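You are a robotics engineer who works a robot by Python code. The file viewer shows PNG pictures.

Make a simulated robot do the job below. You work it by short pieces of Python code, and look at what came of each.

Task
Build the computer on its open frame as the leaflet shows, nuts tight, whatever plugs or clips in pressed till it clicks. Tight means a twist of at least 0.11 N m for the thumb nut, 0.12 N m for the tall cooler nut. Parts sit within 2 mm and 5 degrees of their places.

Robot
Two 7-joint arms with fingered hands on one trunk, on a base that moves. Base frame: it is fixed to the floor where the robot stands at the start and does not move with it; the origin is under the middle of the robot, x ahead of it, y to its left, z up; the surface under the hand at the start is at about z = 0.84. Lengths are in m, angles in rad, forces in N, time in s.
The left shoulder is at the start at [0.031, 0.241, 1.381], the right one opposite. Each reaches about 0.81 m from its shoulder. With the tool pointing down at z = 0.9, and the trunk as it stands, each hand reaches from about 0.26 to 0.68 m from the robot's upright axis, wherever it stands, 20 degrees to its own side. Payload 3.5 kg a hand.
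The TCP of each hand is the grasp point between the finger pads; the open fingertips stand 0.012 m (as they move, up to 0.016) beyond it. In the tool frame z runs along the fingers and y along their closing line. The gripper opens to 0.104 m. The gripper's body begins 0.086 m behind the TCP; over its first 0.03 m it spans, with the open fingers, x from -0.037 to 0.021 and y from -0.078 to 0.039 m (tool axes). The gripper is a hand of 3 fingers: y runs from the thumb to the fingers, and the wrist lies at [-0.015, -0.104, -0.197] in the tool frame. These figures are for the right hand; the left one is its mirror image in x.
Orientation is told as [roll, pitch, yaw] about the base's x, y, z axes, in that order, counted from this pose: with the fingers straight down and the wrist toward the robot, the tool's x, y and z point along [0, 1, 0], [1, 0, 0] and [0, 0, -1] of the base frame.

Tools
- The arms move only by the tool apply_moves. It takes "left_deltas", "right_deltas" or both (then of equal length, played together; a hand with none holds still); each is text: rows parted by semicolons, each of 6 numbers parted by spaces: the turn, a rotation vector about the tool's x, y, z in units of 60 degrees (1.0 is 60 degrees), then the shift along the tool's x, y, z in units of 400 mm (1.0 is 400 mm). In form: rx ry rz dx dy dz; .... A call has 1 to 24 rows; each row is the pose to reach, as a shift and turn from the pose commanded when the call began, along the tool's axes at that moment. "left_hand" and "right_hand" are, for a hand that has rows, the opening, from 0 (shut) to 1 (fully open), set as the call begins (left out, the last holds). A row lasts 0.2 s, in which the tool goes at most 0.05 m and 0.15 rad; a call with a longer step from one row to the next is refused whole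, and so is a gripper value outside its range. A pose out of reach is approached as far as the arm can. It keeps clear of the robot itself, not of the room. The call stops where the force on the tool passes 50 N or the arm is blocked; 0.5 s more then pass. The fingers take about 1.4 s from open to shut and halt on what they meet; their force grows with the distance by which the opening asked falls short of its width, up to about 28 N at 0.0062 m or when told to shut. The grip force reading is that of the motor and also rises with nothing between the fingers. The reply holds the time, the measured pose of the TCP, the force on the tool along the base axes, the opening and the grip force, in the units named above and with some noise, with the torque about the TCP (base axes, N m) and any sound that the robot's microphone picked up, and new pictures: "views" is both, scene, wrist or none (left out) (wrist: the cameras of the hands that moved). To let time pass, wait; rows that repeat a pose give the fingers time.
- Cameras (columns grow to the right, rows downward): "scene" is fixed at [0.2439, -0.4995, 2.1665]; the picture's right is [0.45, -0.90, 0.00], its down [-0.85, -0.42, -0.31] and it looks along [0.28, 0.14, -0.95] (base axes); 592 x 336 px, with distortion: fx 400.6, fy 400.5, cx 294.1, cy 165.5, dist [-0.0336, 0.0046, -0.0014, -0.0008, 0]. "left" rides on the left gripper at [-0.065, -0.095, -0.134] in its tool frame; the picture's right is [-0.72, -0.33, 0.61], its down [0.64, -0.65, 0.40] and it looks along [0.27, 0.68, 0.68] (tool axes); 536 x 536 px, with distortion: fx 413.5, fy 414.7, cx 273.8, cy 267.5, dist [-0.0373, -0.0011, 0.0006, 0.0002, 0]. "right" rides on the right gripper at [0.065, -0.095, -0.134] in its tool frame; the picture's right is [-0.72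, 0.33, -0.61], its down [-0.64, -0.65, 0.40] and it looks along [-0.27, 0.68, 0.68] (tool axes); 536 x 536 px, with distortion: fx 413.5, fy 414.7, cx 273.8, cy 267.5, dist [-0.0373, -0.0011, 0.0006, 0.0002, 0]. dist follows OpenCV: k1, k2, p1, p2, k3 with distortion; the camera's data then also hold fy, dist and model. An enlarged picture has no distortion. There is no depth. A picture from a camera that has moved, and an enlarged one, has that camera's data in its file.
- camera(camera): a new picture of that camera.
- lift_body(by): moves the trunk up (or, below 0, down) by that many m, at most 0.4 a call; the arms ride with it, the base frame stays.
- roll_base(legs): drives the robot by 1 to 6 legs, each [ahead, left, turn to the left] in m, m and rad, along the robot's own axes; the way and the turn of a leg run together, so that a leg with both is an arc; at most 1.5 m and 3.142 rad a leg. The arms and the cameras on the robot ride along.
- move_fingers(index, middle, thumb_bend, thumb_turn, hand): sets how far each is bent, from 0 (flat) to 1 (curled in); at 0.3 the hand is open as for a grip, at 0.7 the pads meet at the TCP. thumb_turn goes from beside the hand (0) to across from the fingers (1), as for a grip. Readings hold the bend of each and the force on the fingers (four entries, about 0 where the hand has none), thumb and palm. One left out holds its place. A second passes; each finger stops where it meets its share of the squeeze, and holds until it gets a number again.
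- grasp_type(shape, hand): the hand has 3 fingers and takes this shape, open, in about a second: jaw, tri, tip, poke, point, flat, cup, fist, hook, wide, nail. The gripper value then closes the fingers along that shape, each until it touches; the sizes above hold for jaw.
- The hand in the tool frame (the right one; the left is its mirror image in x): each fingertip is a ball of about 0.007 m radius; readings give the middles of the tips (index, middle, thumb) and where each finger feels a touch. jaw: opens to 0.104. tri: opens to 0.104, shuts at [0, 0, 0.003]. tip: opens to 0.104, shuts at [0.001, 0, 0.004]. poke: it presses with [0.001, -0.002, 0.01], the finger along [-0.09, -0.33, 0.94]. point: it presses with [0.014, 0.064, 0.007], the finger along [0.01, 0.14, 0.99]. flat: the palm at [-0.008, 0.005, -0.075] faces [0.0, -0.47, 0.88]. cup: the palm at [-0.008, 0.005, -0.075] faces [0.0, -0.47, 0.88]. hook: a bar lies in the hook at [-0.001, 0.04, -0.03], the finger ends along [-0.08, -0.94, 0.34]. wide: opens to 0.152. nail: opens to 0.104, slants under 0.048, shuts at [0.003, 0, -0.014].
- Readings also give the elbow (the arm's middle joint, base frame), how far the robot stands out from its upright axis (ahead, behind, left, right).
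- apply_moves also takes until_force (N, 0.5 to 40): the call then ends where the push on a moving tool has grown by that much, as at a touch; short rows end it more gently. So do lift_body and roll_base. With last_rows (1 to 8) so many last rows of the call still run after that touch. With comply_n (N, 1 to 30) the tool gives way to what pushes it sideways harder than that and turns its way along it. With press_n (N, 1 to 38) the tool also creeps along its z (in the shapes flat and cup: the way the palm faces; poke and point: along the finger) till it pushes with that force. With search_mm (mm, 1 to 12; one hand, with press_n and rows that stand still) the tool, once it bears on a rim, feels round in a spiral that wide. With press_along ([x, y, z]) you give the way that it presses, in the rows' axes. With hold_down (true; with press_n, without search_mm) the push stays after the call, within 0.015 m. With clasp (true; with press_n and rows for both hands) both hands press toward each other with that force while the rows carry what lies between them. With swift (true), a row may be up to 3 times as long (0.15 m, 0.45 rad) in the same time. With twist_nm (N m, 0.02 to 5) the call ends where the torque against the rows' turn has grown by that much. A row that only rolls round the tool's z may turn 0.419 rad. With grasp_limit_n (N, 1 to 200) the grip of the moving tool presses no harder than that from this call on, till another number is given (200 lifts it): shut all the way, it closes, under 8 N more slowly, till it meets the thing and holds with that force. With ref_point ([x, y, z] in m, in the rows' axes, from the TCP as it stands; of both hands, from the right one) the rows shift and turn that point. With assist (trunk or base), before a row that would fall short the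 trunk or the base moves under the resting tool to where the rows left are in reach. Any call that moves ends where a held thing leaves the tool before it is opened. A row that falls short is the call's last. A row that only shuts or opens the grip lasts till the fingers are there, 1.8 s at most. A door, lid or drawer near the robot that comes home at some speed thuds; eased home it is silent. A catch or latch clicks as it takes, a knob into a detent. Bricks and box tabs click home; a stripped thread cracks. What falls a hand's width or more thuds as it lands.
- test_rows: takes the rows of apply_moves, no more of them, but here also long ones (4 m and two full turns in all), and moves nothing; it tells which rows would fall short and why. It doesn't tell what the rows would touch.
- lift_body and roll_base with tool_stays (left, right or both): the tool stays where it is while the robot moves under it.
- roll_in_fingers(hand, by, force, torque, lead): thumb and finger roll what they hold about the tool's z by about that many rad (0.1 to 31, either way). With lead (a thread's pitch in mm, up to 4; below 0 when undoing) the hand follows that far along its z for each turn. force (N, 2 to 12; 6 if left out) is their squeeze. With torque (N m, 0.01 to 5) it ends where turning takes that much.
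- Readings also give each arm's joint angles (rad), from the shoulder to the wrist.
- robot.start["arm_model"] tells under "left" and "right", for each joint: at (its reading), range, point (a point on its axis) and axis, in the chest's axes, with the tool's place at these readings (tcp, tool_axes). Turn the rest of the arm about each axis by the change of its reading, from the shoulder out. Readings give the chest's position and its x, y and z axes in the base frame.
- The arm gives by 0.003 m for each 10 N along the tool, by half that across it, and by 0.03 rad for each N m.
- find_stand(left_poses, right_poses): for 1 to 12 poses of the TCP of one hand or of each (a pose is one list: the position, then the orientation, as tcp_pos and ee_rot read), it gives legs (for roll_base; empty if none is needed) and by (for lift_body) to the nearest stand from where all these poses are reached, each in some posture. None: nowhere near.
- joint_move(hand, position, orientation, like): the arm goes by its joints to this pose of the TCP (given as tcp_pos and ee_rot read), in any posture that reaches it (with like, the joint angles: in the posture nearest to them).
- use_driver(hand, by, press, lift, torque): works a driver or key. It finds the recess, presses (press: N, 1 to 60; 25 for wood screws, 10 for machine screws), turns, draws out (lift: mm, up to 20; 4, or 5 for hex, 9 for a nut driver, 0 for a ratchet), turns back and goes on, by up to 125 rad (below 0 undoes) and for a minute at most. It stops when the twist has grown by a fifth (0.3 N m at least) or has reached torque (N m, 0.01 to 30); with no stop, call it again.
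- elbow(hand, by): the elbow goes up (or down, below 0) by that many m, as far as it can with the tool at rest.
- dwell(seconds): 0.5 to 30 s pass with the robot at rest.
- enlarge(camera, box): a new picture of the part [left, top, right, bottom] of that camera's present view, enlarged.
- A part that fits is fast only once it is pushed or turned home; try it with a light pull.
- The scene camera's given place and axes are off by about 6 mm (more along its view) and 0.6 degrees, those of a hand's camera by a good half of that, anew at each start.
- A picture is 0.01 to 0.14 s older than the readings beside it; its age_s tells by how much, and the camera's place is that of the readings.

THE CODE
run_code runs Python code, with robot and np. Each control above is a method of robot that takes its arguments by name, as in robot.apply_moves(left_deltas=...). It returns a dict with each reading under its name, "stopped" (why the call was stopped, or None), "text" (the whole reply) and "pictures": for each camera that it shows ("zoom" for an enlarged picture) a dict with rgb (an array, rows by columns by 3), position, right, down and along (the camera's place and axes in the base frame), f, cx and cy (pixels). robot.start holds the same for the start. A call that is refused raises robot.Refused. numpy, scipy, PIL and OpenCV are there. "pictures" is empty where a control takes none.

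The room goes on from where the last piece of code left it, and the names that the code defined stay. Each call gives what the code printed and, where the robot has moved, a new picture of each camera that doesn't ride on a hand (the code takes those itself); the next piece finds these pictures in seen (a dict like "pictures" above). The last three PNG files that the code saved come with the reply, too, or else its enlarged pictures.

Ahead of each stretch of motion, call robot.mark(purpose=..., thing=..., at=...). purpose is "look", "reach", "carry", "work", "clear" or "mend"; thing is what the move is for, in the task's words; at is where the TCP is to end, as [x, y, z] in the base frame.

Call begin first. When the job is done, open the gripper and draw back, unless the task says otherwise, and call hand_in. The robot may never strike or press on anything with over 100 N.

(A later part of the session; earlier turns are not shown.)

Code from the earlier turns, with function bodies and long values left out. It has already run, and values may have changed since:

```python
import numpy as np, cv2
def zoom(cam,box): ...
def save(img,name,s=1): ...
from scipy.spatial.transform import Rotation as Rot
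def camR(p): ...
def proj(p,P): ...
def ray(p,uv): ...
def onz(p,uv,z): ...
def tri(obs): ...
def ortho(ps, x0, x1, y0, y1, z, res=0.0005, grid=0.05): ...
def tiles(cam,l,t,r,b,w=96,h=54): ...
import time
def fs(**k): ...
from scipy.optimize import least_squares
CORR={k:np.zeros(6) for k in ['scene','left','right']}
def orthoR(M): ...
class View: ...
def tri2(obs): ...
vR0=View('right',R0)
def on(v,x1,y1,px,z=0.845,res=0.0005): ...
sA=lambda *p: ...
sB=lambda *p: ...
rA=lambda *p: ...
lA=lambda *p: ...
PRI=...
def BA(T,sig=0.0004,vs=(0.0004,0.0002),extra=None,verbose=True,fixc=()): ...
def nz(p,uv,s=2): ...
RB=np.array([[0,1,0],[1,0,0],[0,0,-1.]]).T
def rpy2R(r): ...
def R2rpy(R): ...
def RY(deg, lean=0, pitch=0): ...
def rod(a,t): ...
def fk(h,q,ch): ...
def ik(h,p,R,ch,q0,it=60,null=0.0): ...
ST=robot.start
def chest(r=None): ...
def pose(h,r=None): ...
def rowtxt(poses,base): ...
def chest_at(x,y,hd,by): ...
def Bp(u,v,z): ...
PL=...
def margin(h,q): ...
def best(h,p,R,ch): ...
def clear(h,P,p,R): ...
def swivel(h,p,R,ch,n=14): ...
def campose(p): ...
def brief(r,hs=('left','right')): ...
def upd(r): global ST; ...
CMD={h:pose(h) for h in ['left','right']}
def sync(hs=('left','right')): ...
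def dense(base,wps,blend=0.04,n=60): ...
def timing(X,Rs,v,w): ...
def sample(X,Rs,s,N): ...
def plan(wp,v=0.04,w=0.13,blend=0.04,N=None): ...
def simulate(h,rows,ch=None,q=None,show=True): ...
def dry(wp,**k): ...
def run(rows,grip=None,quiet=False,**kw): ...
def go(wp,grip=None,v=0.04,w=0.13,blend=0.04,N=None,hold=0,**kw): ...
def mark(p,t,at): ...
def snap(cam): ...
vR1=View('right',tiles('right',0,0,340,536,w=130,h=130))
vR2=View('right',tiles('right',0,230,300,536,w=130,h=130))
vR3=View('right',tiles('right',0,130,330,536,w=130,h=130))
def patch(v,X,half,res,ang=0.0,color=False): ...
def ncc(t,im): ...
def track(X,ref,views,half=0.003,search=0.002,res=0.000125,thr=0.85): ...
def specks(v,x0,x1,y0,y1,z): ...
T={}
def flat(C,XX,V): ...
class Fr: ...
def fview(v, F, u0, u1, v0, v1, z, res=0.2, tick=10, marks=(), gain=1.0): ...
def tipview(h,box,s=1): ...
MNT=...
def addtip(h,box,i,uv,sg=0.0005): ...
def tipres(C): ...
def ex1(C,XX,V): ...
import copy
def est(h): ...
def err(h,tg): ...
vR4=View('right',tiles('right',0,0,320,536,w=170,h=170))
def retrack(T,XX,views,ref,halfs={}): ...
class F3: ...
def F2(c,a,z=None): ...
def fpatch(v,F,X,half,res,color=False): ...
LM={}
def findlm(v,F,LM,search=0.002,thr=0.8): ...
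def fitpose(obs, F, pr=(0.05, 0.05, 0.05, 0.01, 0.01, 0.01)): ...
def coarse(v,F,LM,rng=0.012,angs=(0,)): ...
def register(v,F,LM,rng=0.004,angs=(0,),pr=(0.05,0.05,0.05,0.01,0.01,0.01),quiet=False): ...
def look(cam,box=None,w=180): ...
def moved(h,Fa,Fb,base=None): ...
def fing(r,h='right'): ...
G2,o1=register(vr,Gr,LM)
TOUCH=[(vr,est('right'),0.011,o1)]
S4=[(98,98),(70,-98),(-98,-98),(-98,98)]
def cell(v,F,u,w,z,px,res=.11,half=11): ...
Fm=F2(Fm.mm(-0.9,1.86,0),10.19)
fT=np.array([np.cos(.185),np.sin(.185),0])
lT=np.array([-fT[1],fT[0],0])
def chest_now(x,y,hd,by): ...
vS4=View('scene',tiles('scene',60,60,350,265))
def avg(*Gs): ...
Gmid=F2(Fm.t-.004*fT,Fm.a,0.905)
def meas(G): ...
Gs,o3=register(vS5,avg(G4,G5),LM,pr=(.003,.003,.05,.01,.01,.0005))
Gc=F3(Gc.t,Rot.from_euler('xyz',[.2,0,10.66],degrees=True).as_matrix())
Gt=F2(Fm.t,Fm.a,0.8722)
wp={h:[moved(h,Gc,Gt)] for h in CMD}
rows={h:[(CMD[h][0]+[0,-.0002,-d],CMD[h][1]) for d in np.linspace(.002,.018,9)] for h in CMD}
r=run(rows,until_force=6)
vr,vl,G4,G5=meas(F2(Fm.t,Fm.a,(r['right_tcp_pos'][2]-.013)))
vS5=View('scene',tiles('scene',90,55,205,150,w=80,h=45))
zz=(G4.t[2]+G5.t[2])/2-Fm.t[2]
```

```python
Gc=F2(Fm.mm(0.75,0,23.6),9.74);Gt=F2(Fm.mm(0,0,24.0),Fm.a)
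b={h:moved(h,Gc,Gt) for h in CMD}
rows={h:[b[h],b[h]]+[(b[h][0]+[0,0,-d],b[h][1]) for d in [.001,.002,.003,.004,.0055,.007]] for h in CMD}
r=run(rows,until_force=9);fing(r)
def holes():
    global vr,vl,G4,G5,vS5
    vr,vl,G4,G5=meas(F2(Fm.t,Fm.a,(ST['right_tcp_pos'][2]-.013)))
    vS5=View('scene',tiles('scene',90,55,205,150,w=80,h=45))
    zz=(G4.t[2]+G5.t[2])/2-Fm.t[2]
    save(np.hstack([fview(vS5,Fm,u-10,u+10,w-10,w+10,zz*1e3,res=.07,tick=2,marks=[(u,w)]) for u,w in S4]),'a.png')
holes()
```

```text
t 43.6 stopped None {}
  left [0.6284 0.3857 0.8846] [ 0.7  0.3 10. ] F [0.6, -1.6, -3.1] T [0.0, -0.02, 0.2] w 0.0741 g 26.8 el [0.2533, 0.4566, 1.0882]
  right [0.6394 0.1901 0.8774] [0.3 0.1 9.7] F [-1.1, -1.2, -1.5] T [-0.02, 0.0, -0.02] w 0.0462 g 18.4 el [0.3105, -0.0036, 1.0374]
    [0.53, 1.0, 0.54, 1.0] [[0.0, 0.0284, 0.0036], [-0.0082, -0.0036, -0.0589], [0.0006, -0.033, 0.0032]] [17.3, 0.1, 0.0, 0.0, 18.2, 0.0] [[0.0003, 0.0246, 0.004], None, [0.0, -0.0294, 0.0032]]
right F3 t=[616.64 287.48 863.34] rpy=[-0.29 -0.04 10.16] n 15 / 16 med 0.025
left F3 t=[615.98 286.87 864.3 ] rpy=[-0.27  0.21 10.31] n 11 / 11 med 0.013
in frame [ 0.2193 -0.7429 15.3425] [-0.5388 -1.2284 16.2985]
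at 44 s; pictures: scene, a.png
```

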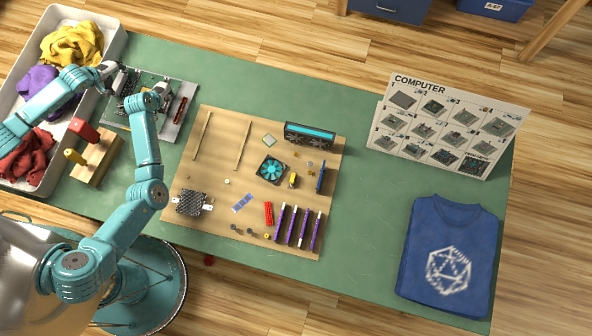

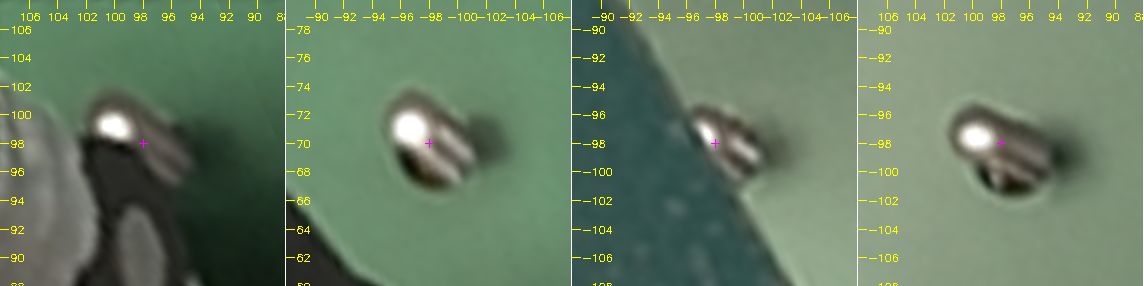

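```python
rows={h:[(CMD[h][0]+[0.0002,0.0004,-d*(1 if h=='left' else 1.1)],CMD[h][1]) for d in [.0015,.003,.0045,.0055,.0065,.0075,.0085]] for h in CMD}
r=run(rows,until_force=10);fing(r);print(r.get('left_mean force'),r.get('right_mean force'))
holes()
```

```text
t 45.9 stopped stopped in row 7 (left hand): the force on the tool changed by as much as was asked; the commanded pose now lies on the row's line, as far along as the tool got {}
  left [0.629  0.3853 0.8818] [0.7 0.2 9.9] F [0.6, -2.0, -0.9] T [-0.01, -0.02, 0.23] w 0.0741 g 25.8 el [0.2554, 0.4547, 1.0875]
  right [0.6399 0.1899 0.8758] [0.3 0.  9.9] F [-1.4, 0.1, 1.4] T [0.01, 0.01, 0.05] w 0.0456 g 17.5 el [0.3121, -0.0025, 1.0363]
    [0.53, 1.0, 0.55, 1.0] [[0.0, 0.0284, 0.0036], [-0.0082, -0.0036, -0.0589], [0.0006, -0.033, 0.0032]] [16.9, 0.1, 0.1, 0.1, 17.3, 0.1] [[0.0003, 0.0245, 0.0046], None, [0.0002, -0.0284, 0.0031]]
None None
right F3 t=[615.91 286.95 861.66] rpy=[-0.04 -0.09 10.1 ] n 15 / 16 med 0.025
left F3 t=[617.42 287.36 862.43] rpy=[-0.11 -0.01 10.15] n 11 / 11 med 0.011
in frame [-0.5879 -1.1385 13.6574] [ 0.9728 -0.9987 14.4281]
at 46 s; pictures: scene, a.png
```

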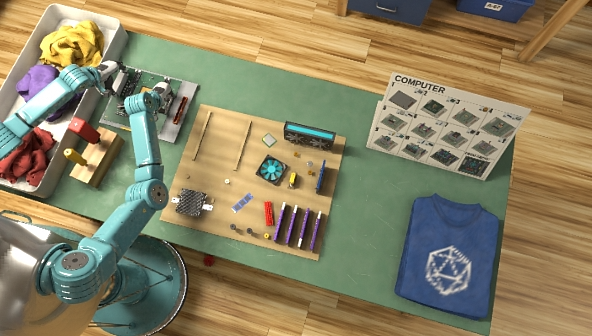

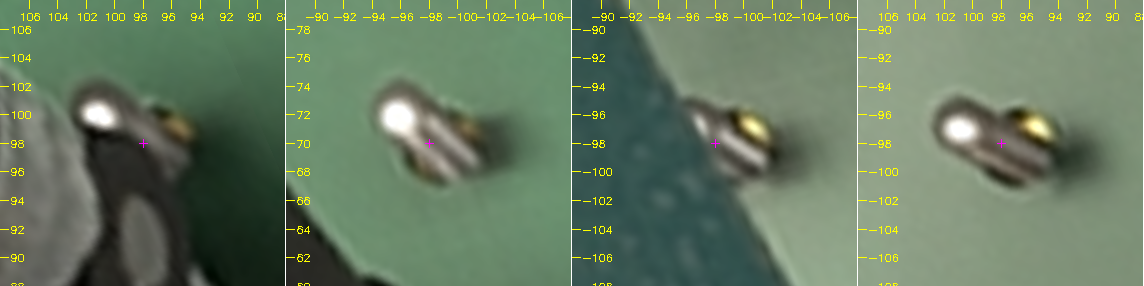

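```python
BD=F2(avg(G4,G5).t,10.14);print(BD)
def stand(f,l,hd,by):
    b=f*fT+l*lT;return chest_now(b[0],b[1],np.radians(hd),by)
PLp={'TL':(BD.mm(98,98,12),[95]),'TL2':(BD.mm(98,98,12),[65]),'TR':(BD.mm(70,-98,12),[40]),'BR':(BD.mm(-98,-98,12),[60]),'BL':(BD.mm(-98,98,12),[100]),'Pcpu':(BD.mm(30,-4,15),[10]),'Pm2':(BD.mm(-54,0,18),[10]),'Pram':(BD.mm(30,62,35),[100]),'PramR':(BD.mm(30,-67,35),[100]),'Ptall':(BD.mm(90,-4,50),[60]),'Ptall2':(BD.mm(-30,-4,50),[100]),'Pcool':(BD.mm(30,-4,90),[10]),'Pgpu':(BD.mm(-78,10,85),[10]),'PgpuUp':(BD.mm(-78,10,150),[10]),'Pssd':(BD.mm(0,-145,60),[100])}
PLk={k:v for k,v in PL.items() if k in ['nut1','nut2','nut3','nut4','cpu','m2','red','ram1','ram4','ram3','cool','tall','plug','fan','ssd','gpu','gpuUp']}
PLk['nut1']=([.485,-.139,.855],[30,60,90]);PLk['nut4']=([.382,-.342,.855],[-45,0,45]);PLk['red']=([.45,-.315,.85],[-57,123])
def evalst(st,L):
    ch=stand(*st);o={}
    for k,(p,ys) in L.items(): o[k]=round(float(max(best('right',p,RY(a),ch)[0] for a in ys)),2)
    return o
for st in [(0.015,0.05,55,-.2),(0.015,0.08,55,-.2),(0.015,0.08,65,-.16),(0.015,0.12,50,-.2),(0.015,0.03,70,-.16),(0.015,0.10,45,-.22)]:
    print(st,'\n  place',{k:v for k,v in evalst(st,PLp).items() if v<.3},'\n  pick',{k:v for k,v in evalst(st,PLk).items() if v<.3})
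for st in [(0.0,-0.1,10,-.2),(0.01,-0.15,20,-.16),(0.0,-0.15,10,-.16),(0.0,0.05,10,-.2),(0.015,0.08,20,-.2)]:
    print(st,'\n  pick',{k:v for k,v in evalst(st,PLk).items() if v<.3})
```

```text
F3 t=[616.67 287.16 862.04] rpy=[ 0.    0.   10.14]
(0.015, 0.05, 55, -0.2) 
  place {'TL': -1.0, 'BR': 0.23, 'Pgpu': 0.18, 'PgpuUp': 0.17} 
  pick {'red': 0.06, 'ram1': 0.16, 'ram4': -1.0, 'cool': -1.0, 'tall': 0.19, 'plug': 0.23, 'ssd': -1.0}
(0.015, 0.08, 55, -0.2) 
  place {'TL': 0.06, 'BR': 0.22, 'Pgpu': 0.19, 'PgpuUp': 0.15} 
  pick {'red': 0.28, 'ram1': 0.17, 'ram4': -1.0, 'cool': 0.06, 'tall': 0.18, 'plug': -1.0, 'ssd': -1.0}
(0.015, 0.08, 65, -0.16) 
  place {'TL': 0.29, 'BR': 0.24, 'Pgpu': 0.24, 'PgpuUp': 0.18} 
  pick {'ram1': 0.06, 'ram4': -1.0, 'cool': 0.21, 'tall': 0.17, 'plug': -1.0, 'ssd': -1.0, 'gpu': 0.27}
(0.015, 0.12, 50, -0.2) 
  place {'TL': -0.02, 'BR': 0.26, 'Pgpu': 0.22, 'PgpuUp': 0.16} 
  pick {'ram1': 0.18, 'ram4': -1.0, 'cool': 0.15, 'plug': -1.0, 'ssd': -1.0, 'gpu': 0.27, 'gpuUp': 0.29}
(0.015, 0.03, 70, -0.16) 
  place {'TL': 0.24, 'BR': 0.22, 'Pgpu': 0.25, 'PgpuUp': 0.14} 
  pick {'m2': 0.28, 'red': 0.09, 'ram1': 0.07, 'ram4': -1.0, 'cool': 0.11, 'tall': 0.13, 'plug': -1.0, 'ssd': -1.0}
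(0.015, 0.1, 45, -0.22) 
  place {'TL': -1.0, 'BR': 0.28, 'Pgpu': 0.21, 'PgpuUp': 0.21} 
  pick {'red': 0.29, 'ram1': 0.2, 'ram4': -1.0, 'cool': 0.04, 'plug': -0.25, 'ssd': -1.0}
(0.0, -0.1, 10, -0.2) 
  pick {'nut4': 0.06, 'ram3': 0.04, 'tall': 0.11, 'ssd': -0.16}
(0.01, -0.15, 20, -0.16) 
  pick {'nut4': -1.0, 'm2': 0.24, 'ram3': 0.05, 'tall': 0.02}
(0.0, -0.15, 10, -0.16) 
  pick {'nut4': 0.08, 'ram3': 0.04, 'tall': 0.18, 'ssd': 0.1}
(0.0, 0.05, 10, -0.2) 
  pick {'ram4': 0.03, 'cool': 0.28, 'plug': -1.0, 'ssd': -1.0, 'gpu': 0.14, 'gpuUp': 0.16}
(0.015, 0.08, 20, -0.2) 
  pick {'ram4': -1.0, 'cool': 0.13, 'plug': 0.06, 'ssd': -1.0}
at 46 s; pictures: none, as the robot has not moved
```

```python
bP=0.015*fT+0.08*lT;hP=np.radians(65)
def basepose(r=None):
    c,Rc=chest(r);hd=np.arctan2(-Rc[0,1],Rc[1,1]);by=c[2]-1.382
    return np.array([c[0],c[1],0])-(0.012-0.2*by)*np.array([np.cos(hd),np.sin(hd),0]),hd
def ride(ps,b0,h0,b1,h1):
    Rz=Rot.from_euler('z',h1-h0).as_matrix();return b1+Rz@(ps[0]-b0),Rz@ps[1]
b0,h0=basepose();print(b0,np.degrees(h0))
Rpk=RY(-27,0,-14);print(Rpk[:,2]);Wp=np.array([.16,.52,1.32]);park=(Wp-Rpk@[.015,-.104,-.197],Rpk);print(park[0],park[0]+Rpk@MNT['left'][0])
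pk0=ride(park,bP,hP,b0,h0);print(pk0[0],np.degrees(R2rpy(pk0[1])))
pL,RL=CMD['left'];pR,RR=CMD['right']
N1=np.array([.4854,-.1360,.857])
wp={'left':[(pL+[0,0,.13],RL),(np.array([.60,.33,1.13]),RY(-20,0,-8)),pk0],'right':[(pR+[0,0,.06],RR),(N1+[0.02,0.03,.10],RY(35)),(N1+[0,0,.05],RY(40))]}
dry(wp)
rows=plan(wp);q={h:simulate(h,rows[h],show=False) for h in rows}
```

```text
[-0.0348  0.1854  0.    ] 10.830441232331259
[ 0.2156 -0.1098 -0.9703]
[0.2856 0.4392 1.154 ] [0.1453 0.4383 1.261 ]
[0.4224 0.1634 1.154 ] [  0.     -14.     -81.1696]
left rows 18 err 0.0000 margin 0.32 clear 0.026 bask row 0 elbow [0.2692 0.4472 1.1221] q [ 1.28 -0.08 -0.6   1.52  1.28 -1.62 -0.36]
right rows 18 err 0.0000 margin 0.49 clear 0.089 red row 1 elbow [ 0.1494 -0.2633  1.0311] q [ 0.14  0.87  0.19  1.82  1.18 -1.31 -0.42]
every row is in reach
at 46 s; pictures: scene
```

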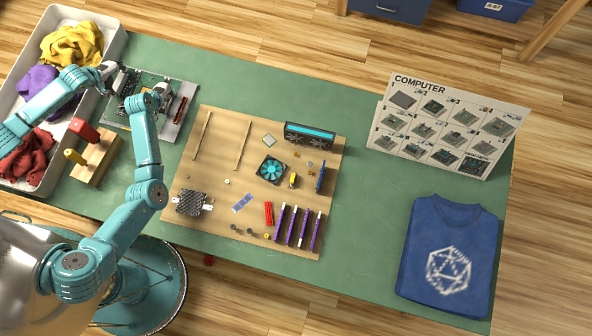

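```python
mark('clear','motherboard',pR+[0,0,.06])
r=run({h:[CMD[h]] for h in CMD},grip={'left':0.93,'right':0.63});fing(r);fing(r,'left')
if max(r['left_finger forces'])<1 and max(r['right_finger forces'])<1:
    mark('reach','thumb nut',N1+[0,0,.001])
    r=go(wp,hold=1)
    vN=look('right',(100,250,330,536),130)
    vS6=View('scene',tiles('scene',90,55,205,150,w=80,h=45));Gs,o3=register(vS6,BD,LM,pr=(.0005,.0005,.05,.01,.01,.0003))
    save(np.hstack([snap('left')['rgb'],snap('right')['rgb']]),'a.png')
    save(fview(vS6,BD,-130,130,-180,130,0,res=.27,tick=20),'b.png')
    FN=F2(N1,0,0);save(np.hstack([fview(v,FN,-20,20,-20,20,857,res=.1,tick=5,marks=[(0,0)]) for v in (vN,vR0,vS4)]),'c.png')
```

```text
t 47.4 stopped None {}
  left [0.6276 0.3877 0.881 ] [0.7 0.2 9.9] F [-0.1, 0.5, -0.7] T [0.01, 0.03, -0.01] w 0.097 g 0.0 el [0.2559, 0.4578, 1.085]
  right [0.639  0.1908 0.8744] [0.3 0.1 9.7] F [0.1, 0.7, 0.0] T [0.01, -0.02, -0.01] w 0.0671 g 0.0 el [0.3121, -0.0025, 1.0363]
    [0.43, 0.93, 0.44, 1.0] [[-0.0002, 0.042, 0.0038], [-0.0088, -0.0038, -0.0485], [0.0, -0.041, 0.0028]] [0.2, 0.0, 0.0, 0.1, 0.0, 0.0] None
    [0.33, 0.32, 0.33, 0.98] [[-0.0063, 0.0536, 0.0034], [0.0105, 0.0567, 0.0032], [-0.0005, -0.0557, 0.0031]] [0.0, 0.0, 0.0, 0.0, 0.0, 0.1] None
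t 51.5 stopped None {}
  left [0.42   0.1671 1.1536] [ -0.1 -14.2 -81.4] F [-0.2, -0.7, -0.4] T [-0.03, 0.01, -0.05] w 0.097 g 0.1 el [0.2713, 0.4769, 1.1399]
  right [ 0.4836 -0.134   0.9054] [-0.1 -0.1 40. ] F [-0.5, 0.6, 0.8] T [0.0, 0.01, 0.01] w 0.0653 g 0.0 el [0.1464, -0.2693, 1.0402]
scene F3 t=[616.38 287.7  861.73] rpy=[-0.    0.01 10.28] n 18 / 18 med 0.059
at 51 s; pictures: scene, a.png, b.png, c.png
```

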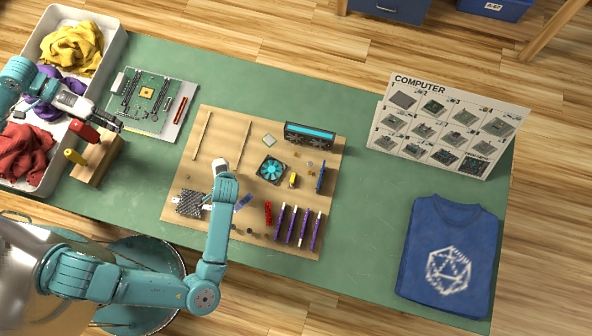

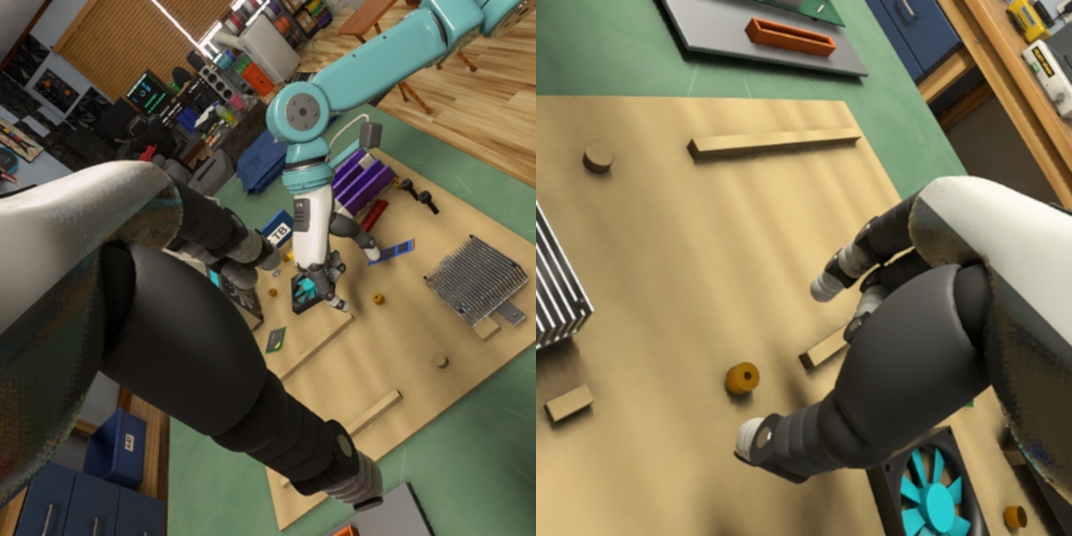

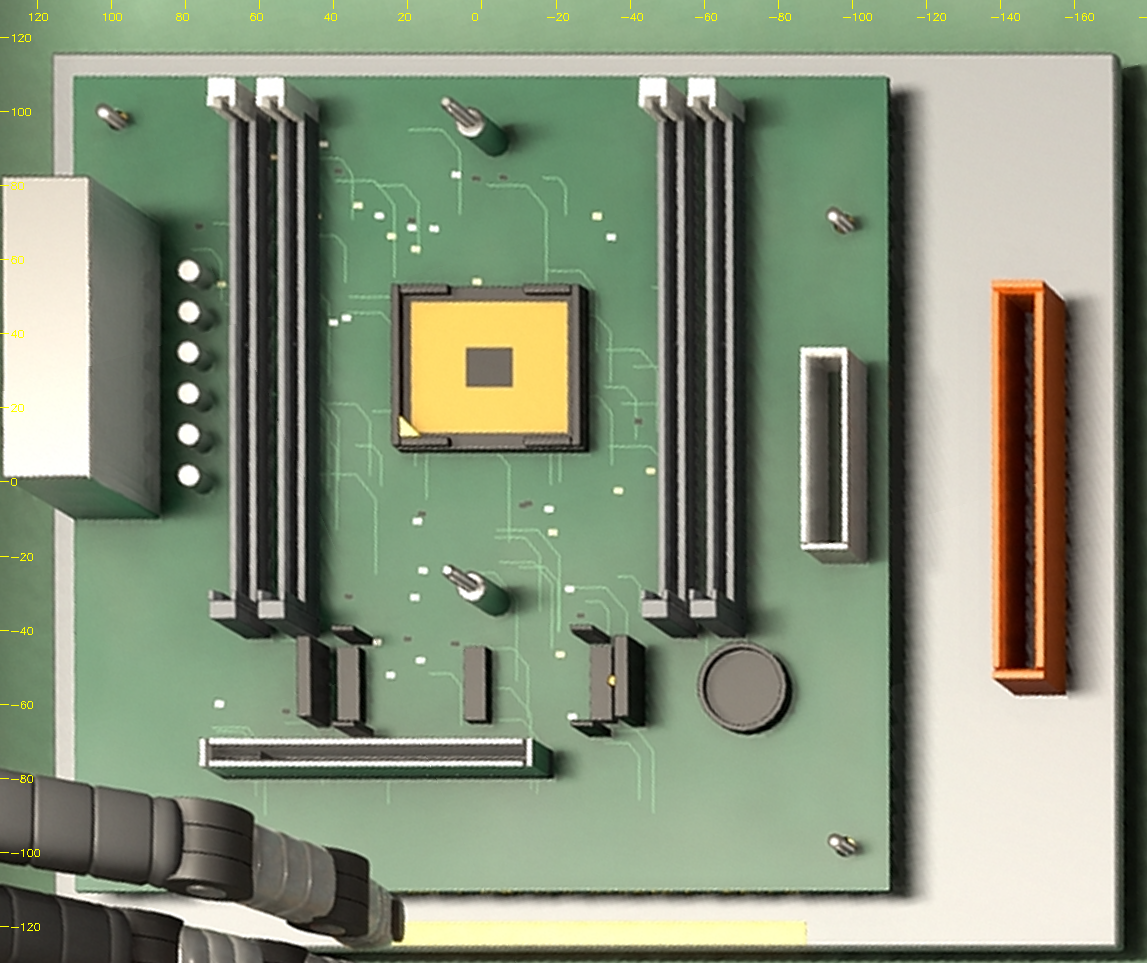

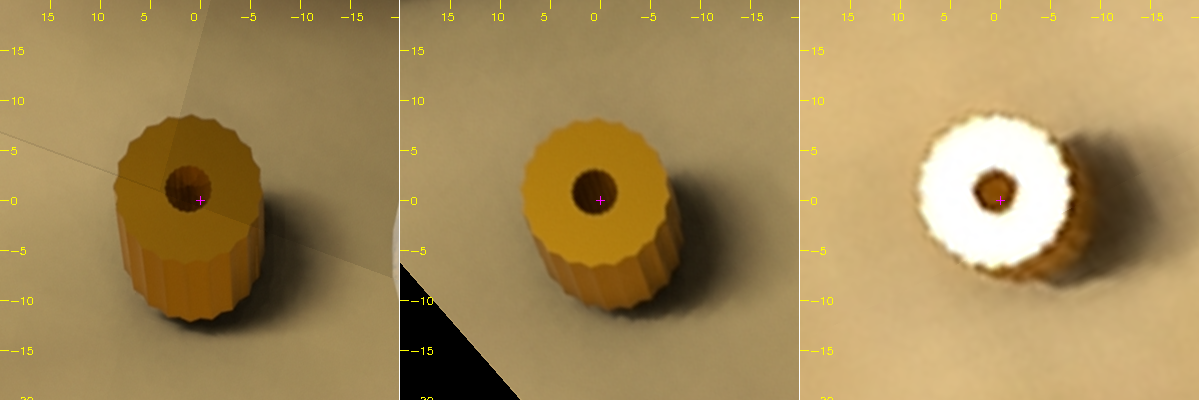

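```python
vL6=View('left',tiles('left',250,150,536,420,w=100,h=100));vN=look('right',(0,0,536,536),150)
vS7=View('scene',tiles('scene',160,100,350,265))
A=lambda px,py,z:vS4.onz(vS4.nrm([0.82-py*.0005,0.10-px*.0005,.85]),z)
G={'nut1':(467,665,.857,.004),'nut2':(797,280,.857,.004),'nut3':(943,357,.857,.004),'nut4':(875,874,.857,.004),'tall1':(759,894,.884,.005),'tall2':(649,917,.884,.005),
'fan1':(630,377,.859,.004),'fan2':(775,388,.859,.004),'fan3':(620,521,.859,.004),'fan4':(764,532,.859,.004),'coin':(915,303,.850,.012),'m2a':(645,709,.85,.013),'m2b':(614,791,.85,.013),
'tabL':(213,936,.858,.005),'tabR':(454,876,.858,.005),'peg':(205,754,.853,.008),'blk':(446,824,.853,.009),'railA':(180,632,.854,.005),'railB':(474,568,.854,.005),'railC':(100,265,.854,.005),'cpu':(586,273,.851,.022)}
VV=[vS4,vR0,vR1,vR2,vR3,vR4,vN,vL6]
for k,(px,py,z,hf) in G.items():
    o=track(A(px,py,z),vS4,VV,half=hf,search=.005,thr=.72,res=.000125 if hf<.01 else .00025)
    if len(o)>=2: x,e=tri2(o);print(k,x,[VV.index(v) for v,n in o],np.round(e*1e3,2))
    else: print(k,'-')
    G[k]=G[k]+(o,)
save(ortho(vL6.fixed(),0.27,0.82,-0.52,0.10,0.85),'a.png')
```

```text
nut1 [ 0.4851 -0.1358  0.8601] [0, 1, 6, 7] [0.78 0.3  1.11 0.53]
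nut2 [ 0.6777 -0.2996  0.8571] [0, 1, 2, 3, 4] [0.02 0.07 0.04 0.06 0.07]
nut3 [ 0.6393 -0.3722  0.8574] [0, 1, 2] [0.06 0.06 0.1 ]
nut4 [ 0.3823 -0.3384  0.8573] [0, 1] [0.04 0.04]
tall1 [ 0.3699 -0.2853  0.8842] [0, 1] [0.01 0.01]
tall2 -
fan1 [ 0.6279 -0.217   0.8607] [0, 1, 2, 3, 4, 7] [0.57 0.61 0.48 0.83 0.92 1.32]
fan2 [ 0.6237 -0.2887  0.8583] [0, 1, 2] [0.21 0.14 0.08]
fan3 [ 0.5576 -0.2119  0.8586] [0, 1, 2, 6] [0.12 0.28 0.17 0.51]
fan4 [ 0.552  -0.2835  0.859 ] [0, 1, 2] [0.04 0.02 0.06]
coin -
m2a [ 0.4662 -0.2215  0.8454] [0, 1] [0.02 0.02]
m2b [ 0.4251 -0.2059  0.845 ] [0, 1] [0.06 0.06]
tabL -
tabR -
peg [ 0.442  -0.0036  0.8537] [0, 6] [0.52 0.52]
blk -
railA [0.5029 0.0087 0.8543] [0, 6] [0.42 0.42]
railB [ 0.5354 -0.1377  0.8533] [0, 6] [0.27 0.27]
railC [0.6856 0.0491 0.8546] [0, 6] [1.02 1.02]
cpu -
at 51 s; pictures: a.png
```

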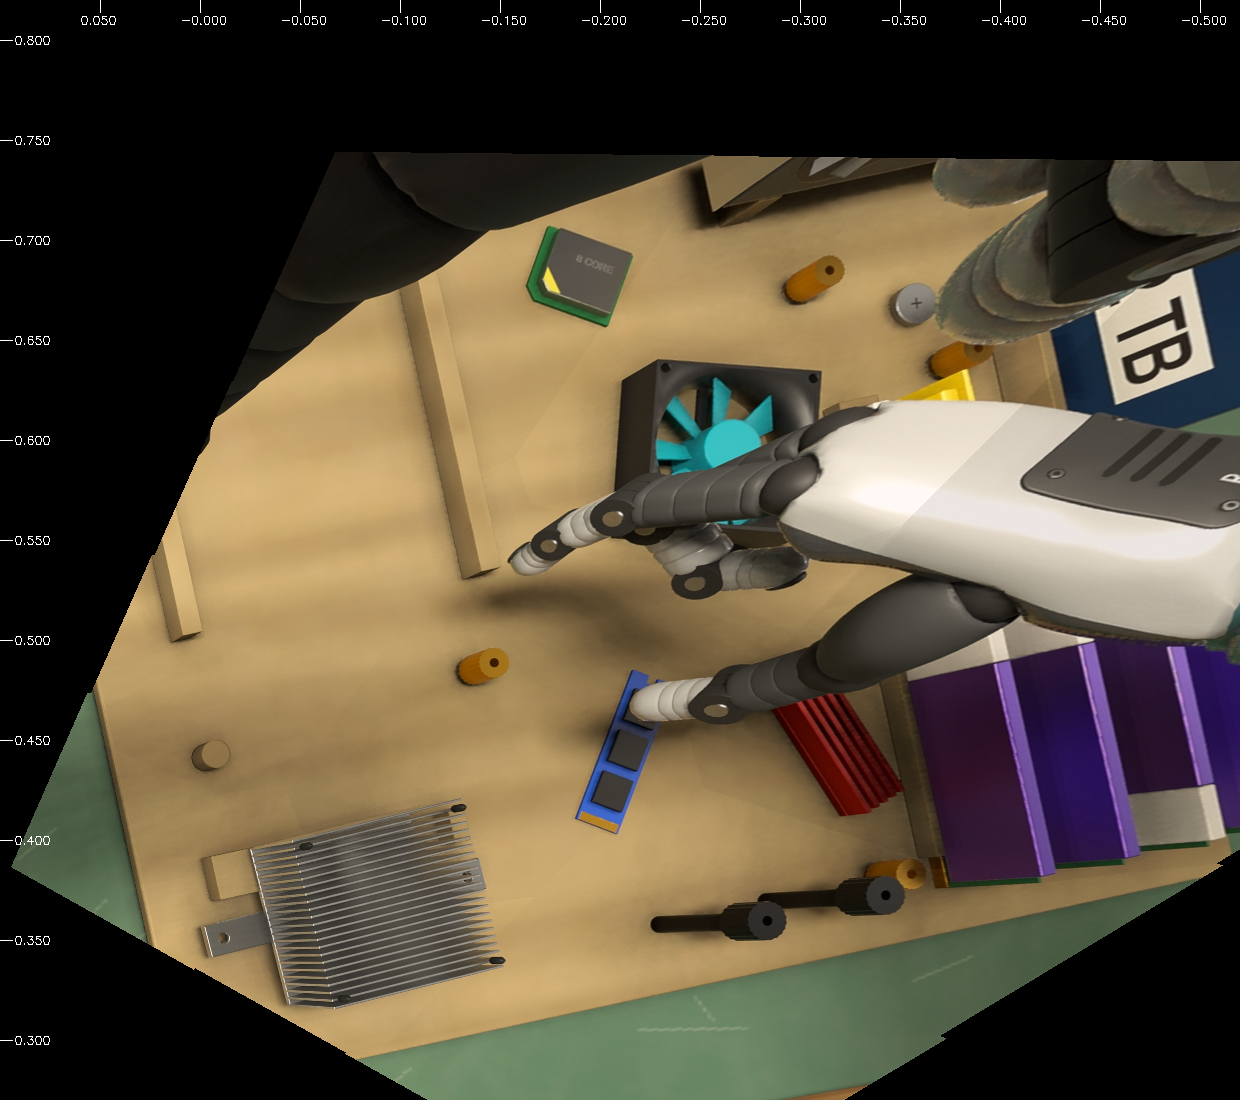

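```python
man={'nut1':(494,662),'nut2':(829,270),'nut4':(911,873),'tall1':(885,895),'tall2':(767,920),'fan1':(665,368),'fan2':(812,378),'coin':(916,303),'tabL':(224,937),'peg':(214,754),'m2b':(615,791)}
for k in list(T):
    if k in ('scr','fTR','fBR','tTR','tBR','nut1','nut2','nut3','fan1','fan4'): T.pop(k)
for k,g in G.items():
    if k in('blk','cpu','tabR','railC'): continue
    o=[(v,n) for v,n in g[4] if v is not vL6] or [(vS4,vS4.nrm(A(*g[:3])))]
    if k in man: o.append((vL6,vL6.nrm([.82-man[k][1]*.0005,.10-man[k][0]*.0005,.85])))
    if len(o)>=2: T[k]=o
EP=[dict(F=avg(G4,G5),obs=[(vr,findlm(vr,G4,LM)),(vl,findlm(vl,G5,LM)),(vS6,o3)])]
tv,tp,tz,to=TOUCH[0]
EP.append(dict(F=G2,obs=[(tv,to)],touch=(tv,0.011)))
def BA2(T,EP,sig=0.00015,vs=(0.0009,0.0004),flatk=True):
    names=list(T);views=[]
    for k in names:
        for v,n in T[k]:
            if v not in views: views.append(v)
    for e in EP:
        for v,o in e['obs']:
            if v not in views: views.append(v)
    cams=['scene','left','right'];nv=len(views);npt=len(names)
    X0=np.array([tri2(T[k])[0] for k in names])
    vi=np.array([views.index(v) for k in names for v,n in T[k]]);pi=np.array([i for i,k in enumerate(names) for _ in T[k]]);N=np.array([n for k in names for v,n in T[k]])
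    sg=np.array([sig if k[1].isdigit() and k[0]=='s' or k[0]=='h' else 2*sig for k in names for _ in T[k]])[:,None]
    ei=np.array([i for i,e in enumerate(EP) for v,o in e['obs'] for _ in o]);ev=np.array([views.index(v) for e in EP for v,o in e['obs'] for _ in o]);EX=np.array([b[1] for e in EP for v,o in e['obs'] for b in o]);EN=np.array([b[2] for e in EP for v,o in e['obs'] for b in o])
    ci=np.array([cams.index(v.cam) for v in views]);P0=np.array([v.pos0 for v in views]);R0=np.array([v.R0 for v in views])
    Ft=np.array([e['F'].t for e in EP]);FR=np.array([e['F'].R for e in EP]);isk=np.array([k[0]=='s' and k[1].isdigit() for k in names])
    x0=np.concatenate([CORR[c] for c in cams]+[v.d for v in views]+[X0.ravel(),np.zeros(6*len(EP)),[0]])
    vsig=np.array([[1e-6]*6 if v.cam=='scene' else [vs[0]]*3+[vs[1]]*3 for v in views])
    def un(x): return x[:18].reshape(3,6),x[18:18+6*nv].reshape(-1,6),x[18+6*nv:18+6*nv+3*npt].reshape(-1,3),x[18+6*nv+3*npt:-1].reshape(-1,6),x[-1]
    rb=lambda e:(e/(1+(e**2).sum(1,keepdims=True)/4)**0.3).ravel()
    def res(x):
        C,D,X,E,sc=un(x);c=C[ci]+D;P=P0+np.einsum('nji,nj->ni',R0,c[:,3:]);R=Rot.from_rotvec(c[:,:3]).as_matrix()@R0
        q=np.einsum('nij,nj->ni',R[vi],X[pi]-P[vi]);r=[rb((q[:,:2]-N*q[:,2:])/sg)]
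        ER=Rot.from_rotvec(E[:,:3]).as_matrix()@FR;Et=Ft+E[:,3:]
        W=np.einsum('nij,nj->ni',ER[ei],EX*(1+sc))+Et[ei];q=np.einsum('nij,nj->ni',R[ev],W-P[ev]);r.append(rb((q[:,:2]-EN*q[:,2:])/sig))
        r+=[(C/np.array([PRI[k] for k in cams])).ravel(),(D/vsig).ravel(),(X[isk,2]-X[isk,2].mean())/2e-4,tipres(dict(zip(cams,C))),(ER[:,:2,2]/.002).ravel(),[(sc+.0012)/.0007]]
        ix=names.index;r.append([(np.linalg.norm(X[ix('hTL')]-X[ix('hBR')])-.196*2**.5)/1.5e-4])
        for i,e in enumerate(EP):
            if 'touch' in e:
                j=views.index(e['touch'][0]);Rt=R0[j].T@MNT['right'][1];cn=P0[j]+R0[j].T@D[j,3:];tz=(cn-(Rot.from_rotvec(D[j,:3]).as_matrix()@R0[j]).T@MNT['right'][1]@MNT['right'][0])[2]
                r.append([(tz-e['touch'][1]-Et[i,2])/.0005])
        return np.concatenate(r)
    s=least_squares(res,x0,x_scale=1e-3,method='lm');C,D,X,E,sc=un(s.x)
    for i,c in enumerate(cams): CORR[c]=C[i].copy()
    for v,d in zip(views,D): v.d=d.copy()
    for e,d in zip(EP,E): e['F']=F3(e['F'].t+d[3:],Rot.from_rotvec(d[:3]).as_matrix()@e['F'].R)
    cov=np.sqrt(np.diag(np.linalg.inv(s.jac.T@s.jac)))
    for i,c in enumerate(cams): print(c,np.round(C[i]*1e3,2),'+-',np.round(cov[6*i:6*i+6]*1e3,2))
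    print('scale',sc,'tips',tipres(CORR),'viewdev',np.round(D[ci>0].std(0)*1e3,2),EP[0]['F'])
    return dict(zip(names,X))
t=time.time();XP=BA2(T,EP);print(time.time()-t)
for k in XP:
    if not k[1].isdigit() or k[0]!='s': print(k,XP[k],np.round(tri2(T[k])[1]*1e3,2))
```

```text
scene [-2.2  -3.09 -3.17  3.24 -4.21 11.96] +- [1.4  1.29 0.84 1.75 1.93 1.25]
left [ 1.93  3.54 -0.1  -2.74  1.46  0.57] +- [1.02 1.03 1.01 0.39 0.38 0.51]
right [ 2.62  1.56  1.53 -0.15 -1.34 -4.34] +- [1.03 1.01 0.86 0.34 0.35 0.49]
scale -0.0017631569483881188 tips [-0.9609  0.2258 -1.4696 -0.6309  0.2663 -1.0613 -0.4834 -1.2657] viewdev [0.61 0.52 0.41 0.21 0.38 0.25] F3 t=[615.24 287.03 863.33] rpy=[ 0.01 -0.04 10.16]
2.4207980632781982
hTR [ 0.6987 -0.1275  0.8571] [0.06 0.   0.02 0.07 0.07 0.06 0.05]
hBR [ 0.5343 -0.1627  0.857 ] [0.05 0.08 0.05 0.06]
hTL [0.6848 0.0701 0.8569] [0.15 0.19 0.07 0.01 0.02 0.02]
sock [ 0.6393 -0.0441  0.8605] [0.05 0.   0.01 0.02 0.04 0.02 0.12 0.08]
nut1 [ 0.4848 -0.1356  0.8588] [0.01 0.05 0.12 0.1 ]
nut2 [ 0.6761 -0.2997  0.8585] [0.08 0.11 0.03 0.07 0.04 0.08]
nut3 [ 0.6376 -0.3721  0.859 ] [0.12 0.09 0.17]
nut4 [ 0.381  -0.3382  0.8592] [0.18 0.02 0.19]
tall1 [ 0.3685 -0.2851  0.8861] [0.05 0.05 0.01]
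tall2 [ 0.3573 -0.2316  0.886 ] [0.06 0.06]
fan1 [ 0.6272 -0.2172  0.8603] [0.17 0.23 0.1  0.2  0.18 0.19]
fan2 [ 0.622  -0.2887  0.8602] [0.27 0.14 0.15 0.13]
fan3 [ 0.5559 -0.2121  0.8605] [0.06 0.13 0.02 0.09]
fan4 [ 0.5504 -0.2835  0.8607] [0.07 0.03 0.1 ]
coin [ 0.6676 -0.3573  0.8486] [0.03 0.03]
m2a [ 0.4648 -0.2216  0.8473] [0.01 0.01]
m2b [ 0.4234 -0.2062  0.8488] [0.19 0.34 0.18]
tabL [ 0.3507 -0.0073  0.8535] [0.05 0.05]
peg [ 0.4415 -0.0029  0.8528] [0.19 0.18 0.03]
railA [0.5021 0.0085 0.8548] [0.01 0.01]
railB [ 0.5337 -0.1383  0.8553] [0.11 0.11]
at 51 s; pictures: none, as the robot has not moved
```

```python
SC=1-0.00176
LM={k:(x*SC,t) for k,(x,t) in LM.items()}
BD=F2(EP[0]['F'].t,EP[0]['F'].a);print(BD)
H='right'
def fine(tg,R,k=0.5,h='right',**kw):
    e=est(h)[0]-CMD[h][0]
    return go({h:[(np.array(tg)-k*e,R)]},**kw)
Rn=RY(40);tg=XP['nut1']+[0,0,.0012]-Rn@[0.0005,-0.001,0]
r=fine(tg,Rn,grip={H:.3},v=.016,hold=1);fing(r);err(H,(tg,Rn))
save(tipview(H,[150,270,330,450]),'a.png')
```

```text
F3 t=[615.24 287.03 863.33] rpy=[ 0.    0.   10.16]
t 52.8 stopped None {}
  right [ 0.4848 -0.136   0.8613] [-0.1 -0.1 40. ] F [-0.3, -0.3, -0.1] T [0.01, 0.0, 0.02] w 0.0289 g 0.1 el [0.1415, -0.2619, 1.0282]
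    [0.59, 0.93, 0.6, 1.0] [[0.0, 0.0215, 0.004], [-0.0088, -0.0038, -0.0485], [0.0002, -0.0216, 0.0022]] [0.0, 0.0, 0.0, 0.1, 0.0, 0.0] None
  err right [-1.5 -0.2  0.7 -0.3 -0.3 -0.4]
at 53 s; pictures: scene, a.png
```

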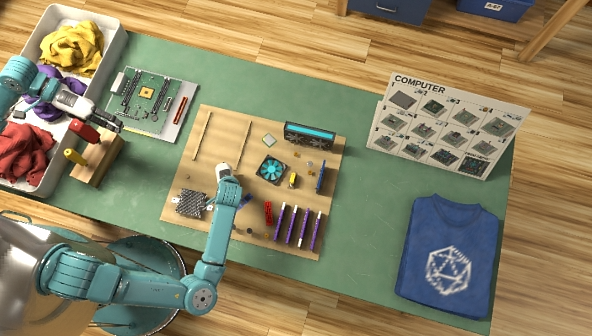

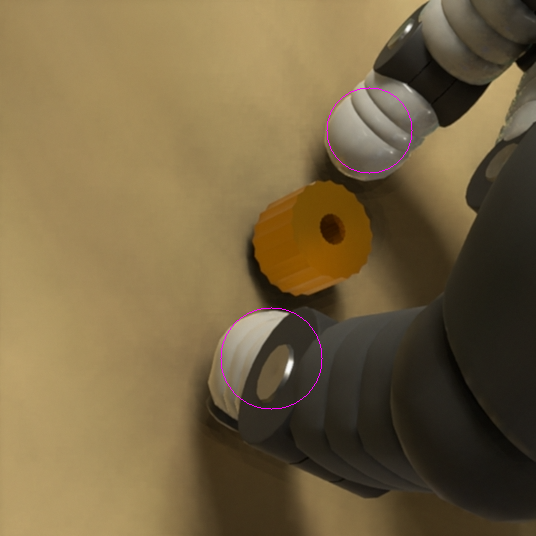

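```python
def tv_(v):
    w=copy.copy(v);w.pos0=RB@MNT[v.cam][0];w.R0=MNT[v.cam][1]@RB.T;w.d=np.zeros(6);return w
I0=F2([0,0,0],0)
def handframe(h='right'):
    x,R=est(h);return F3(x,R@RB.T)
def zview(cam,P,half=55):
    v=View(cam,snap(cam));uv=proj(v.fixed()[0],P);W,Hh=(592,336) if cam=='scene' else (536,536)
    hw,hh=(half*1.76,half) if cam=='scene' else (half,half)
    x=np.clip(uv[0]-hw,0,W-2*hw);y=np.clip(uv[1]-hh,0,Hh-2*hh)
    return View(cam,zoom(cam,[x,y,x+2*hw,y+2*hh]))
def holefind(v,F,u,w,z,rng=4,r=2.2,res=.05):
    im=fview(v,F,u-rng-4,u+rng+4,w-rng-4,w+rng+4,z,res,0).astype(np.float32)[...,0];im[:,-1]=im[:,-2]
    n=int(3.6/res);yy,xx=np.mgrid[-n:n+1,-n:n+1]*res;t=np.clip((np.hypot(xx,yy)-r)/.3,-1,1).astype(np.float32)
    m=cv2.matchTemplate(im,t,cv2.TM_CCOEFF_NORMED);i,j=np.unravel_index(m.argmax(),m.shape)
    return u+rng+4-(i+n)*res,w+rng+4-(j+n)*res,float(m.max())
hf=handframe();v=zview(H,hf.t);z=(XP['nut1'][2]-hf.t[2])*1e3
print(holefind(tv_(v),I0,0,0,z),z)
```

```text
(np.float64(0.6999999999999993), np.float64(0.14999999999999947), 0.8457809090614319) -1.873086094832943
at 53 s; pictures: 736_zoom.png
```

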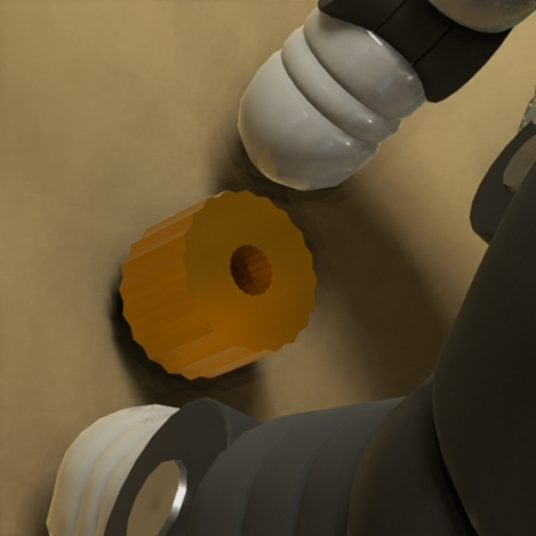

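```python
p,R=CMD[H];tg=p+R@[0,.0007,.0017]
r=run({H:[(tg,R)]},quiet=True)
r=run({H:[(tg,R)]},grip={H:0},grasp_limit_n=9);fing(r)
save(zview(H,handframe().t).ps[0],'a.png')
```

```text
t 54.0 stopped None {}
  right [ 0.4843 -0.1348  0.8596] [-0.1 -0.1 40.1] F [0.5, 0.5, 2.6] T [0.03, -0.07, -0.03] w 0.0154 g 0.0 el [0.141, -0.2609, 1.0247]
    [0.61, 0.93, 0.65, 1.0] [[0.0005, 0.0165, 0.0053], [-0.0094, -0.0039, -0.0471], [0.0002, -0.014, 0.0044]] [1.8, 0.0, 0.0, 0.0, 0.0, 0.0] [[0.0037, 0.0196, 0.0129], None, None]
at 54 s; pictures: scene, a.png
```

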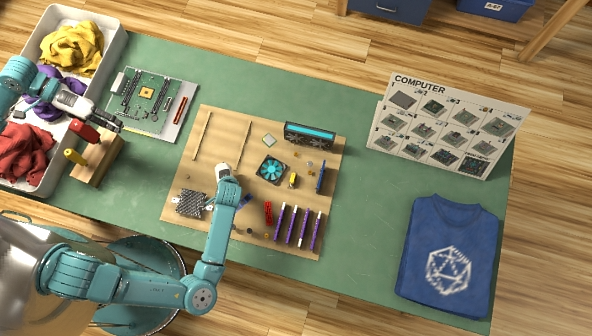

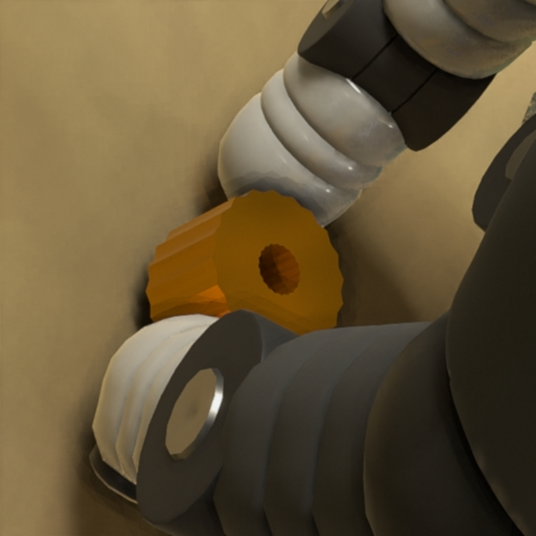

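```python
p,R=CMD[H]
r=run({H:[(p+[0,0,.0007],R)]*4});fing(r)
if r['right_finger_force']>5:
    mark('carry','thumb nut',BD.mm(98,98,12))
    r=go({H:[(p+[0,0,.025],R),(np.array([.50,-.16,.95]),R)]},v=.025);fing(r)
v=zview(H,handframe().t)
save(np.hstack([v.ps[0]['rgb'],cv2.resize(fview(tv_(v),I0,-15,15,-15,15,0,.06,5),(536,536))]),'a.png')
save(zview('left',handframe().t,30).ps[0],'b.png')
```

```text
t 55.4 stopped None {}
  right [ 0.4847 -0.1353  0.8596] [-0.1  0.  39.9] F [1.7, 0.0, 2.2] T [0.0, -0.01, -0.03] w 0.008 g 9.2 el [0.141, -0.2609, 1.0247]
    [0.65, 0.98, 0.66, 1.0] [[0.0008, 0.0106, 0.0053], [-0.0091, -0.0019, -0.0548], [0.0003, -0.012, 0.0023]] [10.8, 0.0, 0.1, 0.1, 8.7, 0.0] [[0.0022, 0.0087, 0.0059], None, [-0.0001, -0.0067, 0.0027]]
t 57.1 stopped None {}
  right [ 0.4977 -0.159   0.9492] [ 0.   0.  39.9] F [0.5, -0.8, -0.3] T [-0.02, -0.06, 0.01] w 0.0063 g 9.4 el [0.1641, -0.277, 1.0578]
    [0.65, 1.0, 0.67, 1.0] [[0.0008, 0.0106, 0.0053], [-0.0093, -0.0019, -0.0586], [0.0001, -0.0127, 0.0031]] [8.5, 0.0, 0.1, 0.1, 8.6, 0.1] [[0.0015, 0.0067, 0.004], None, [-0.0002, -0.0073, 0.0037]]
at 57 s; pictures: scene, a.png, b.png
```

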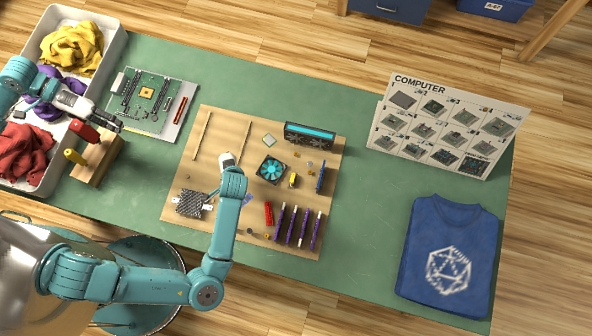

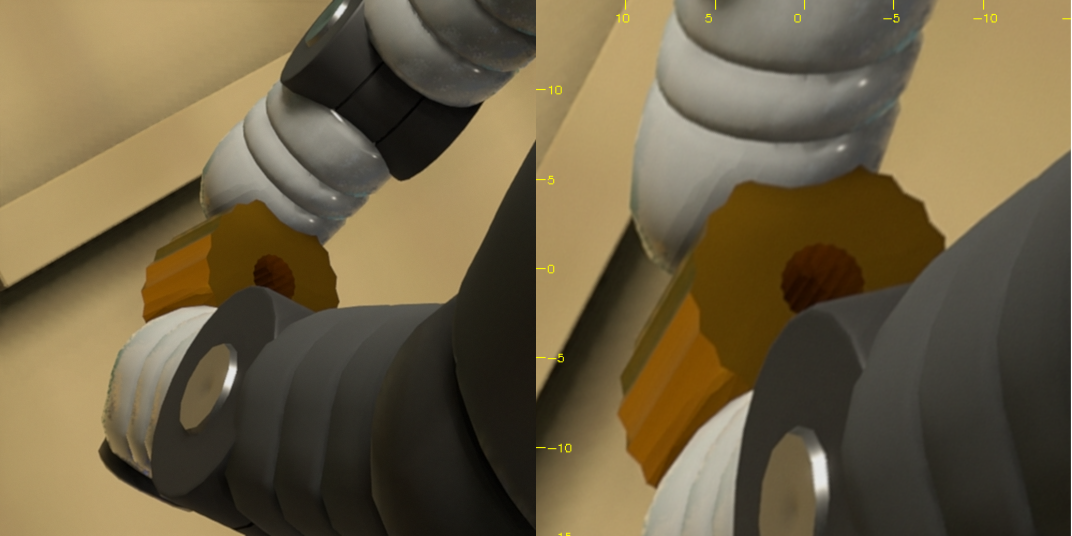

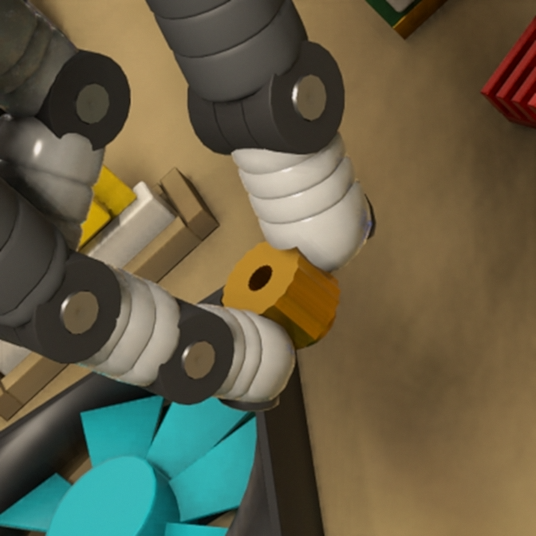

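```python
def circ(r,z,c=(0,0),n=48):
    t=np.linspace(0,2*np.pi,n+1);return np.c_[c[0]+r*np.cos(t),c[1]+r*np.sin(t),z+0*t]
def rect(u0,u1,v0,v1,z): return np.array([[u0,v0,z],[u1,v0,z],[u1,v1,z],[u0,v1,z],[u0,v0,z]],float)
def box(u0,u1,v0,v1,z0,z1): return [rect(u0,u1,v0,v1,z0),rect(u0,u1,v0,v1,z1)]+[np.array([[u,v,z0],[u,v,z1]],float) for u in(u0,u1) for v in(v0,v1)]
def overlay(v,items,i=0,s=1,gain=1):
    p=v.fixed()[i];im=cv2.resize(p['rgb'],None,fx=s,fy=s,interpolation=cv2.INTER_CUBIC) if s!=1 else p['rgb'].copy()
    if gain!=1: im=(255*(im/255.)**(1/gain)).astype(np.uint8)
    for j,(F,L) in enumerate(items):
        for P in L:
            uv=(proj(p,F(*(P.T/1e3)))+.5)*s-.5;cv2.polylines(im,[np.round(uv*16).astype(np.int32)],False,[(255,0,255),(0,255,255),(255,255,0)][j%3],1,cv2.LINE_AA,4)
    return im
def comp(F,G): return F3(F(*G.t),F.R@G.R)
def inv3(F): return F3(-F.R.T@F.t,F.R.T)
def FT(u=0,v=0,z=0,rx=0,ry=0,rz=0): return F3(np.array([u,v,z])/1e3,Rot.from_euler('xyz',[rx,ry,rz],degrees=True).as_matrix())
NUT=[circ(7.3,0),circ(2.25,0),circ(7.3,-10)]
hf=handframe();vl_=zview('left',hf.t,25);vr_=zview(H,hf.t,45)
pn=tri2([(vl_,nz(vl_.ps[0],(258,280),1)),(vr_,vr_.nrm(hf.mm(-0.8,-1.0,0)))]);print(hf.inv(pn[0])*1e3,pn[1]*1e3)
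Gn=comp(hf,FT(-0.8,-1.0,0))
save(np.hstack([overlay(vr_,[(Gn,NUT)]),overlay(vl_,[(Gn,NUT)])]),'a.png')
```

```text
[ 0.2456 -1.8987 -0.7844] [0.5473 0.5473]
at 57 s; pictures: a.png
```

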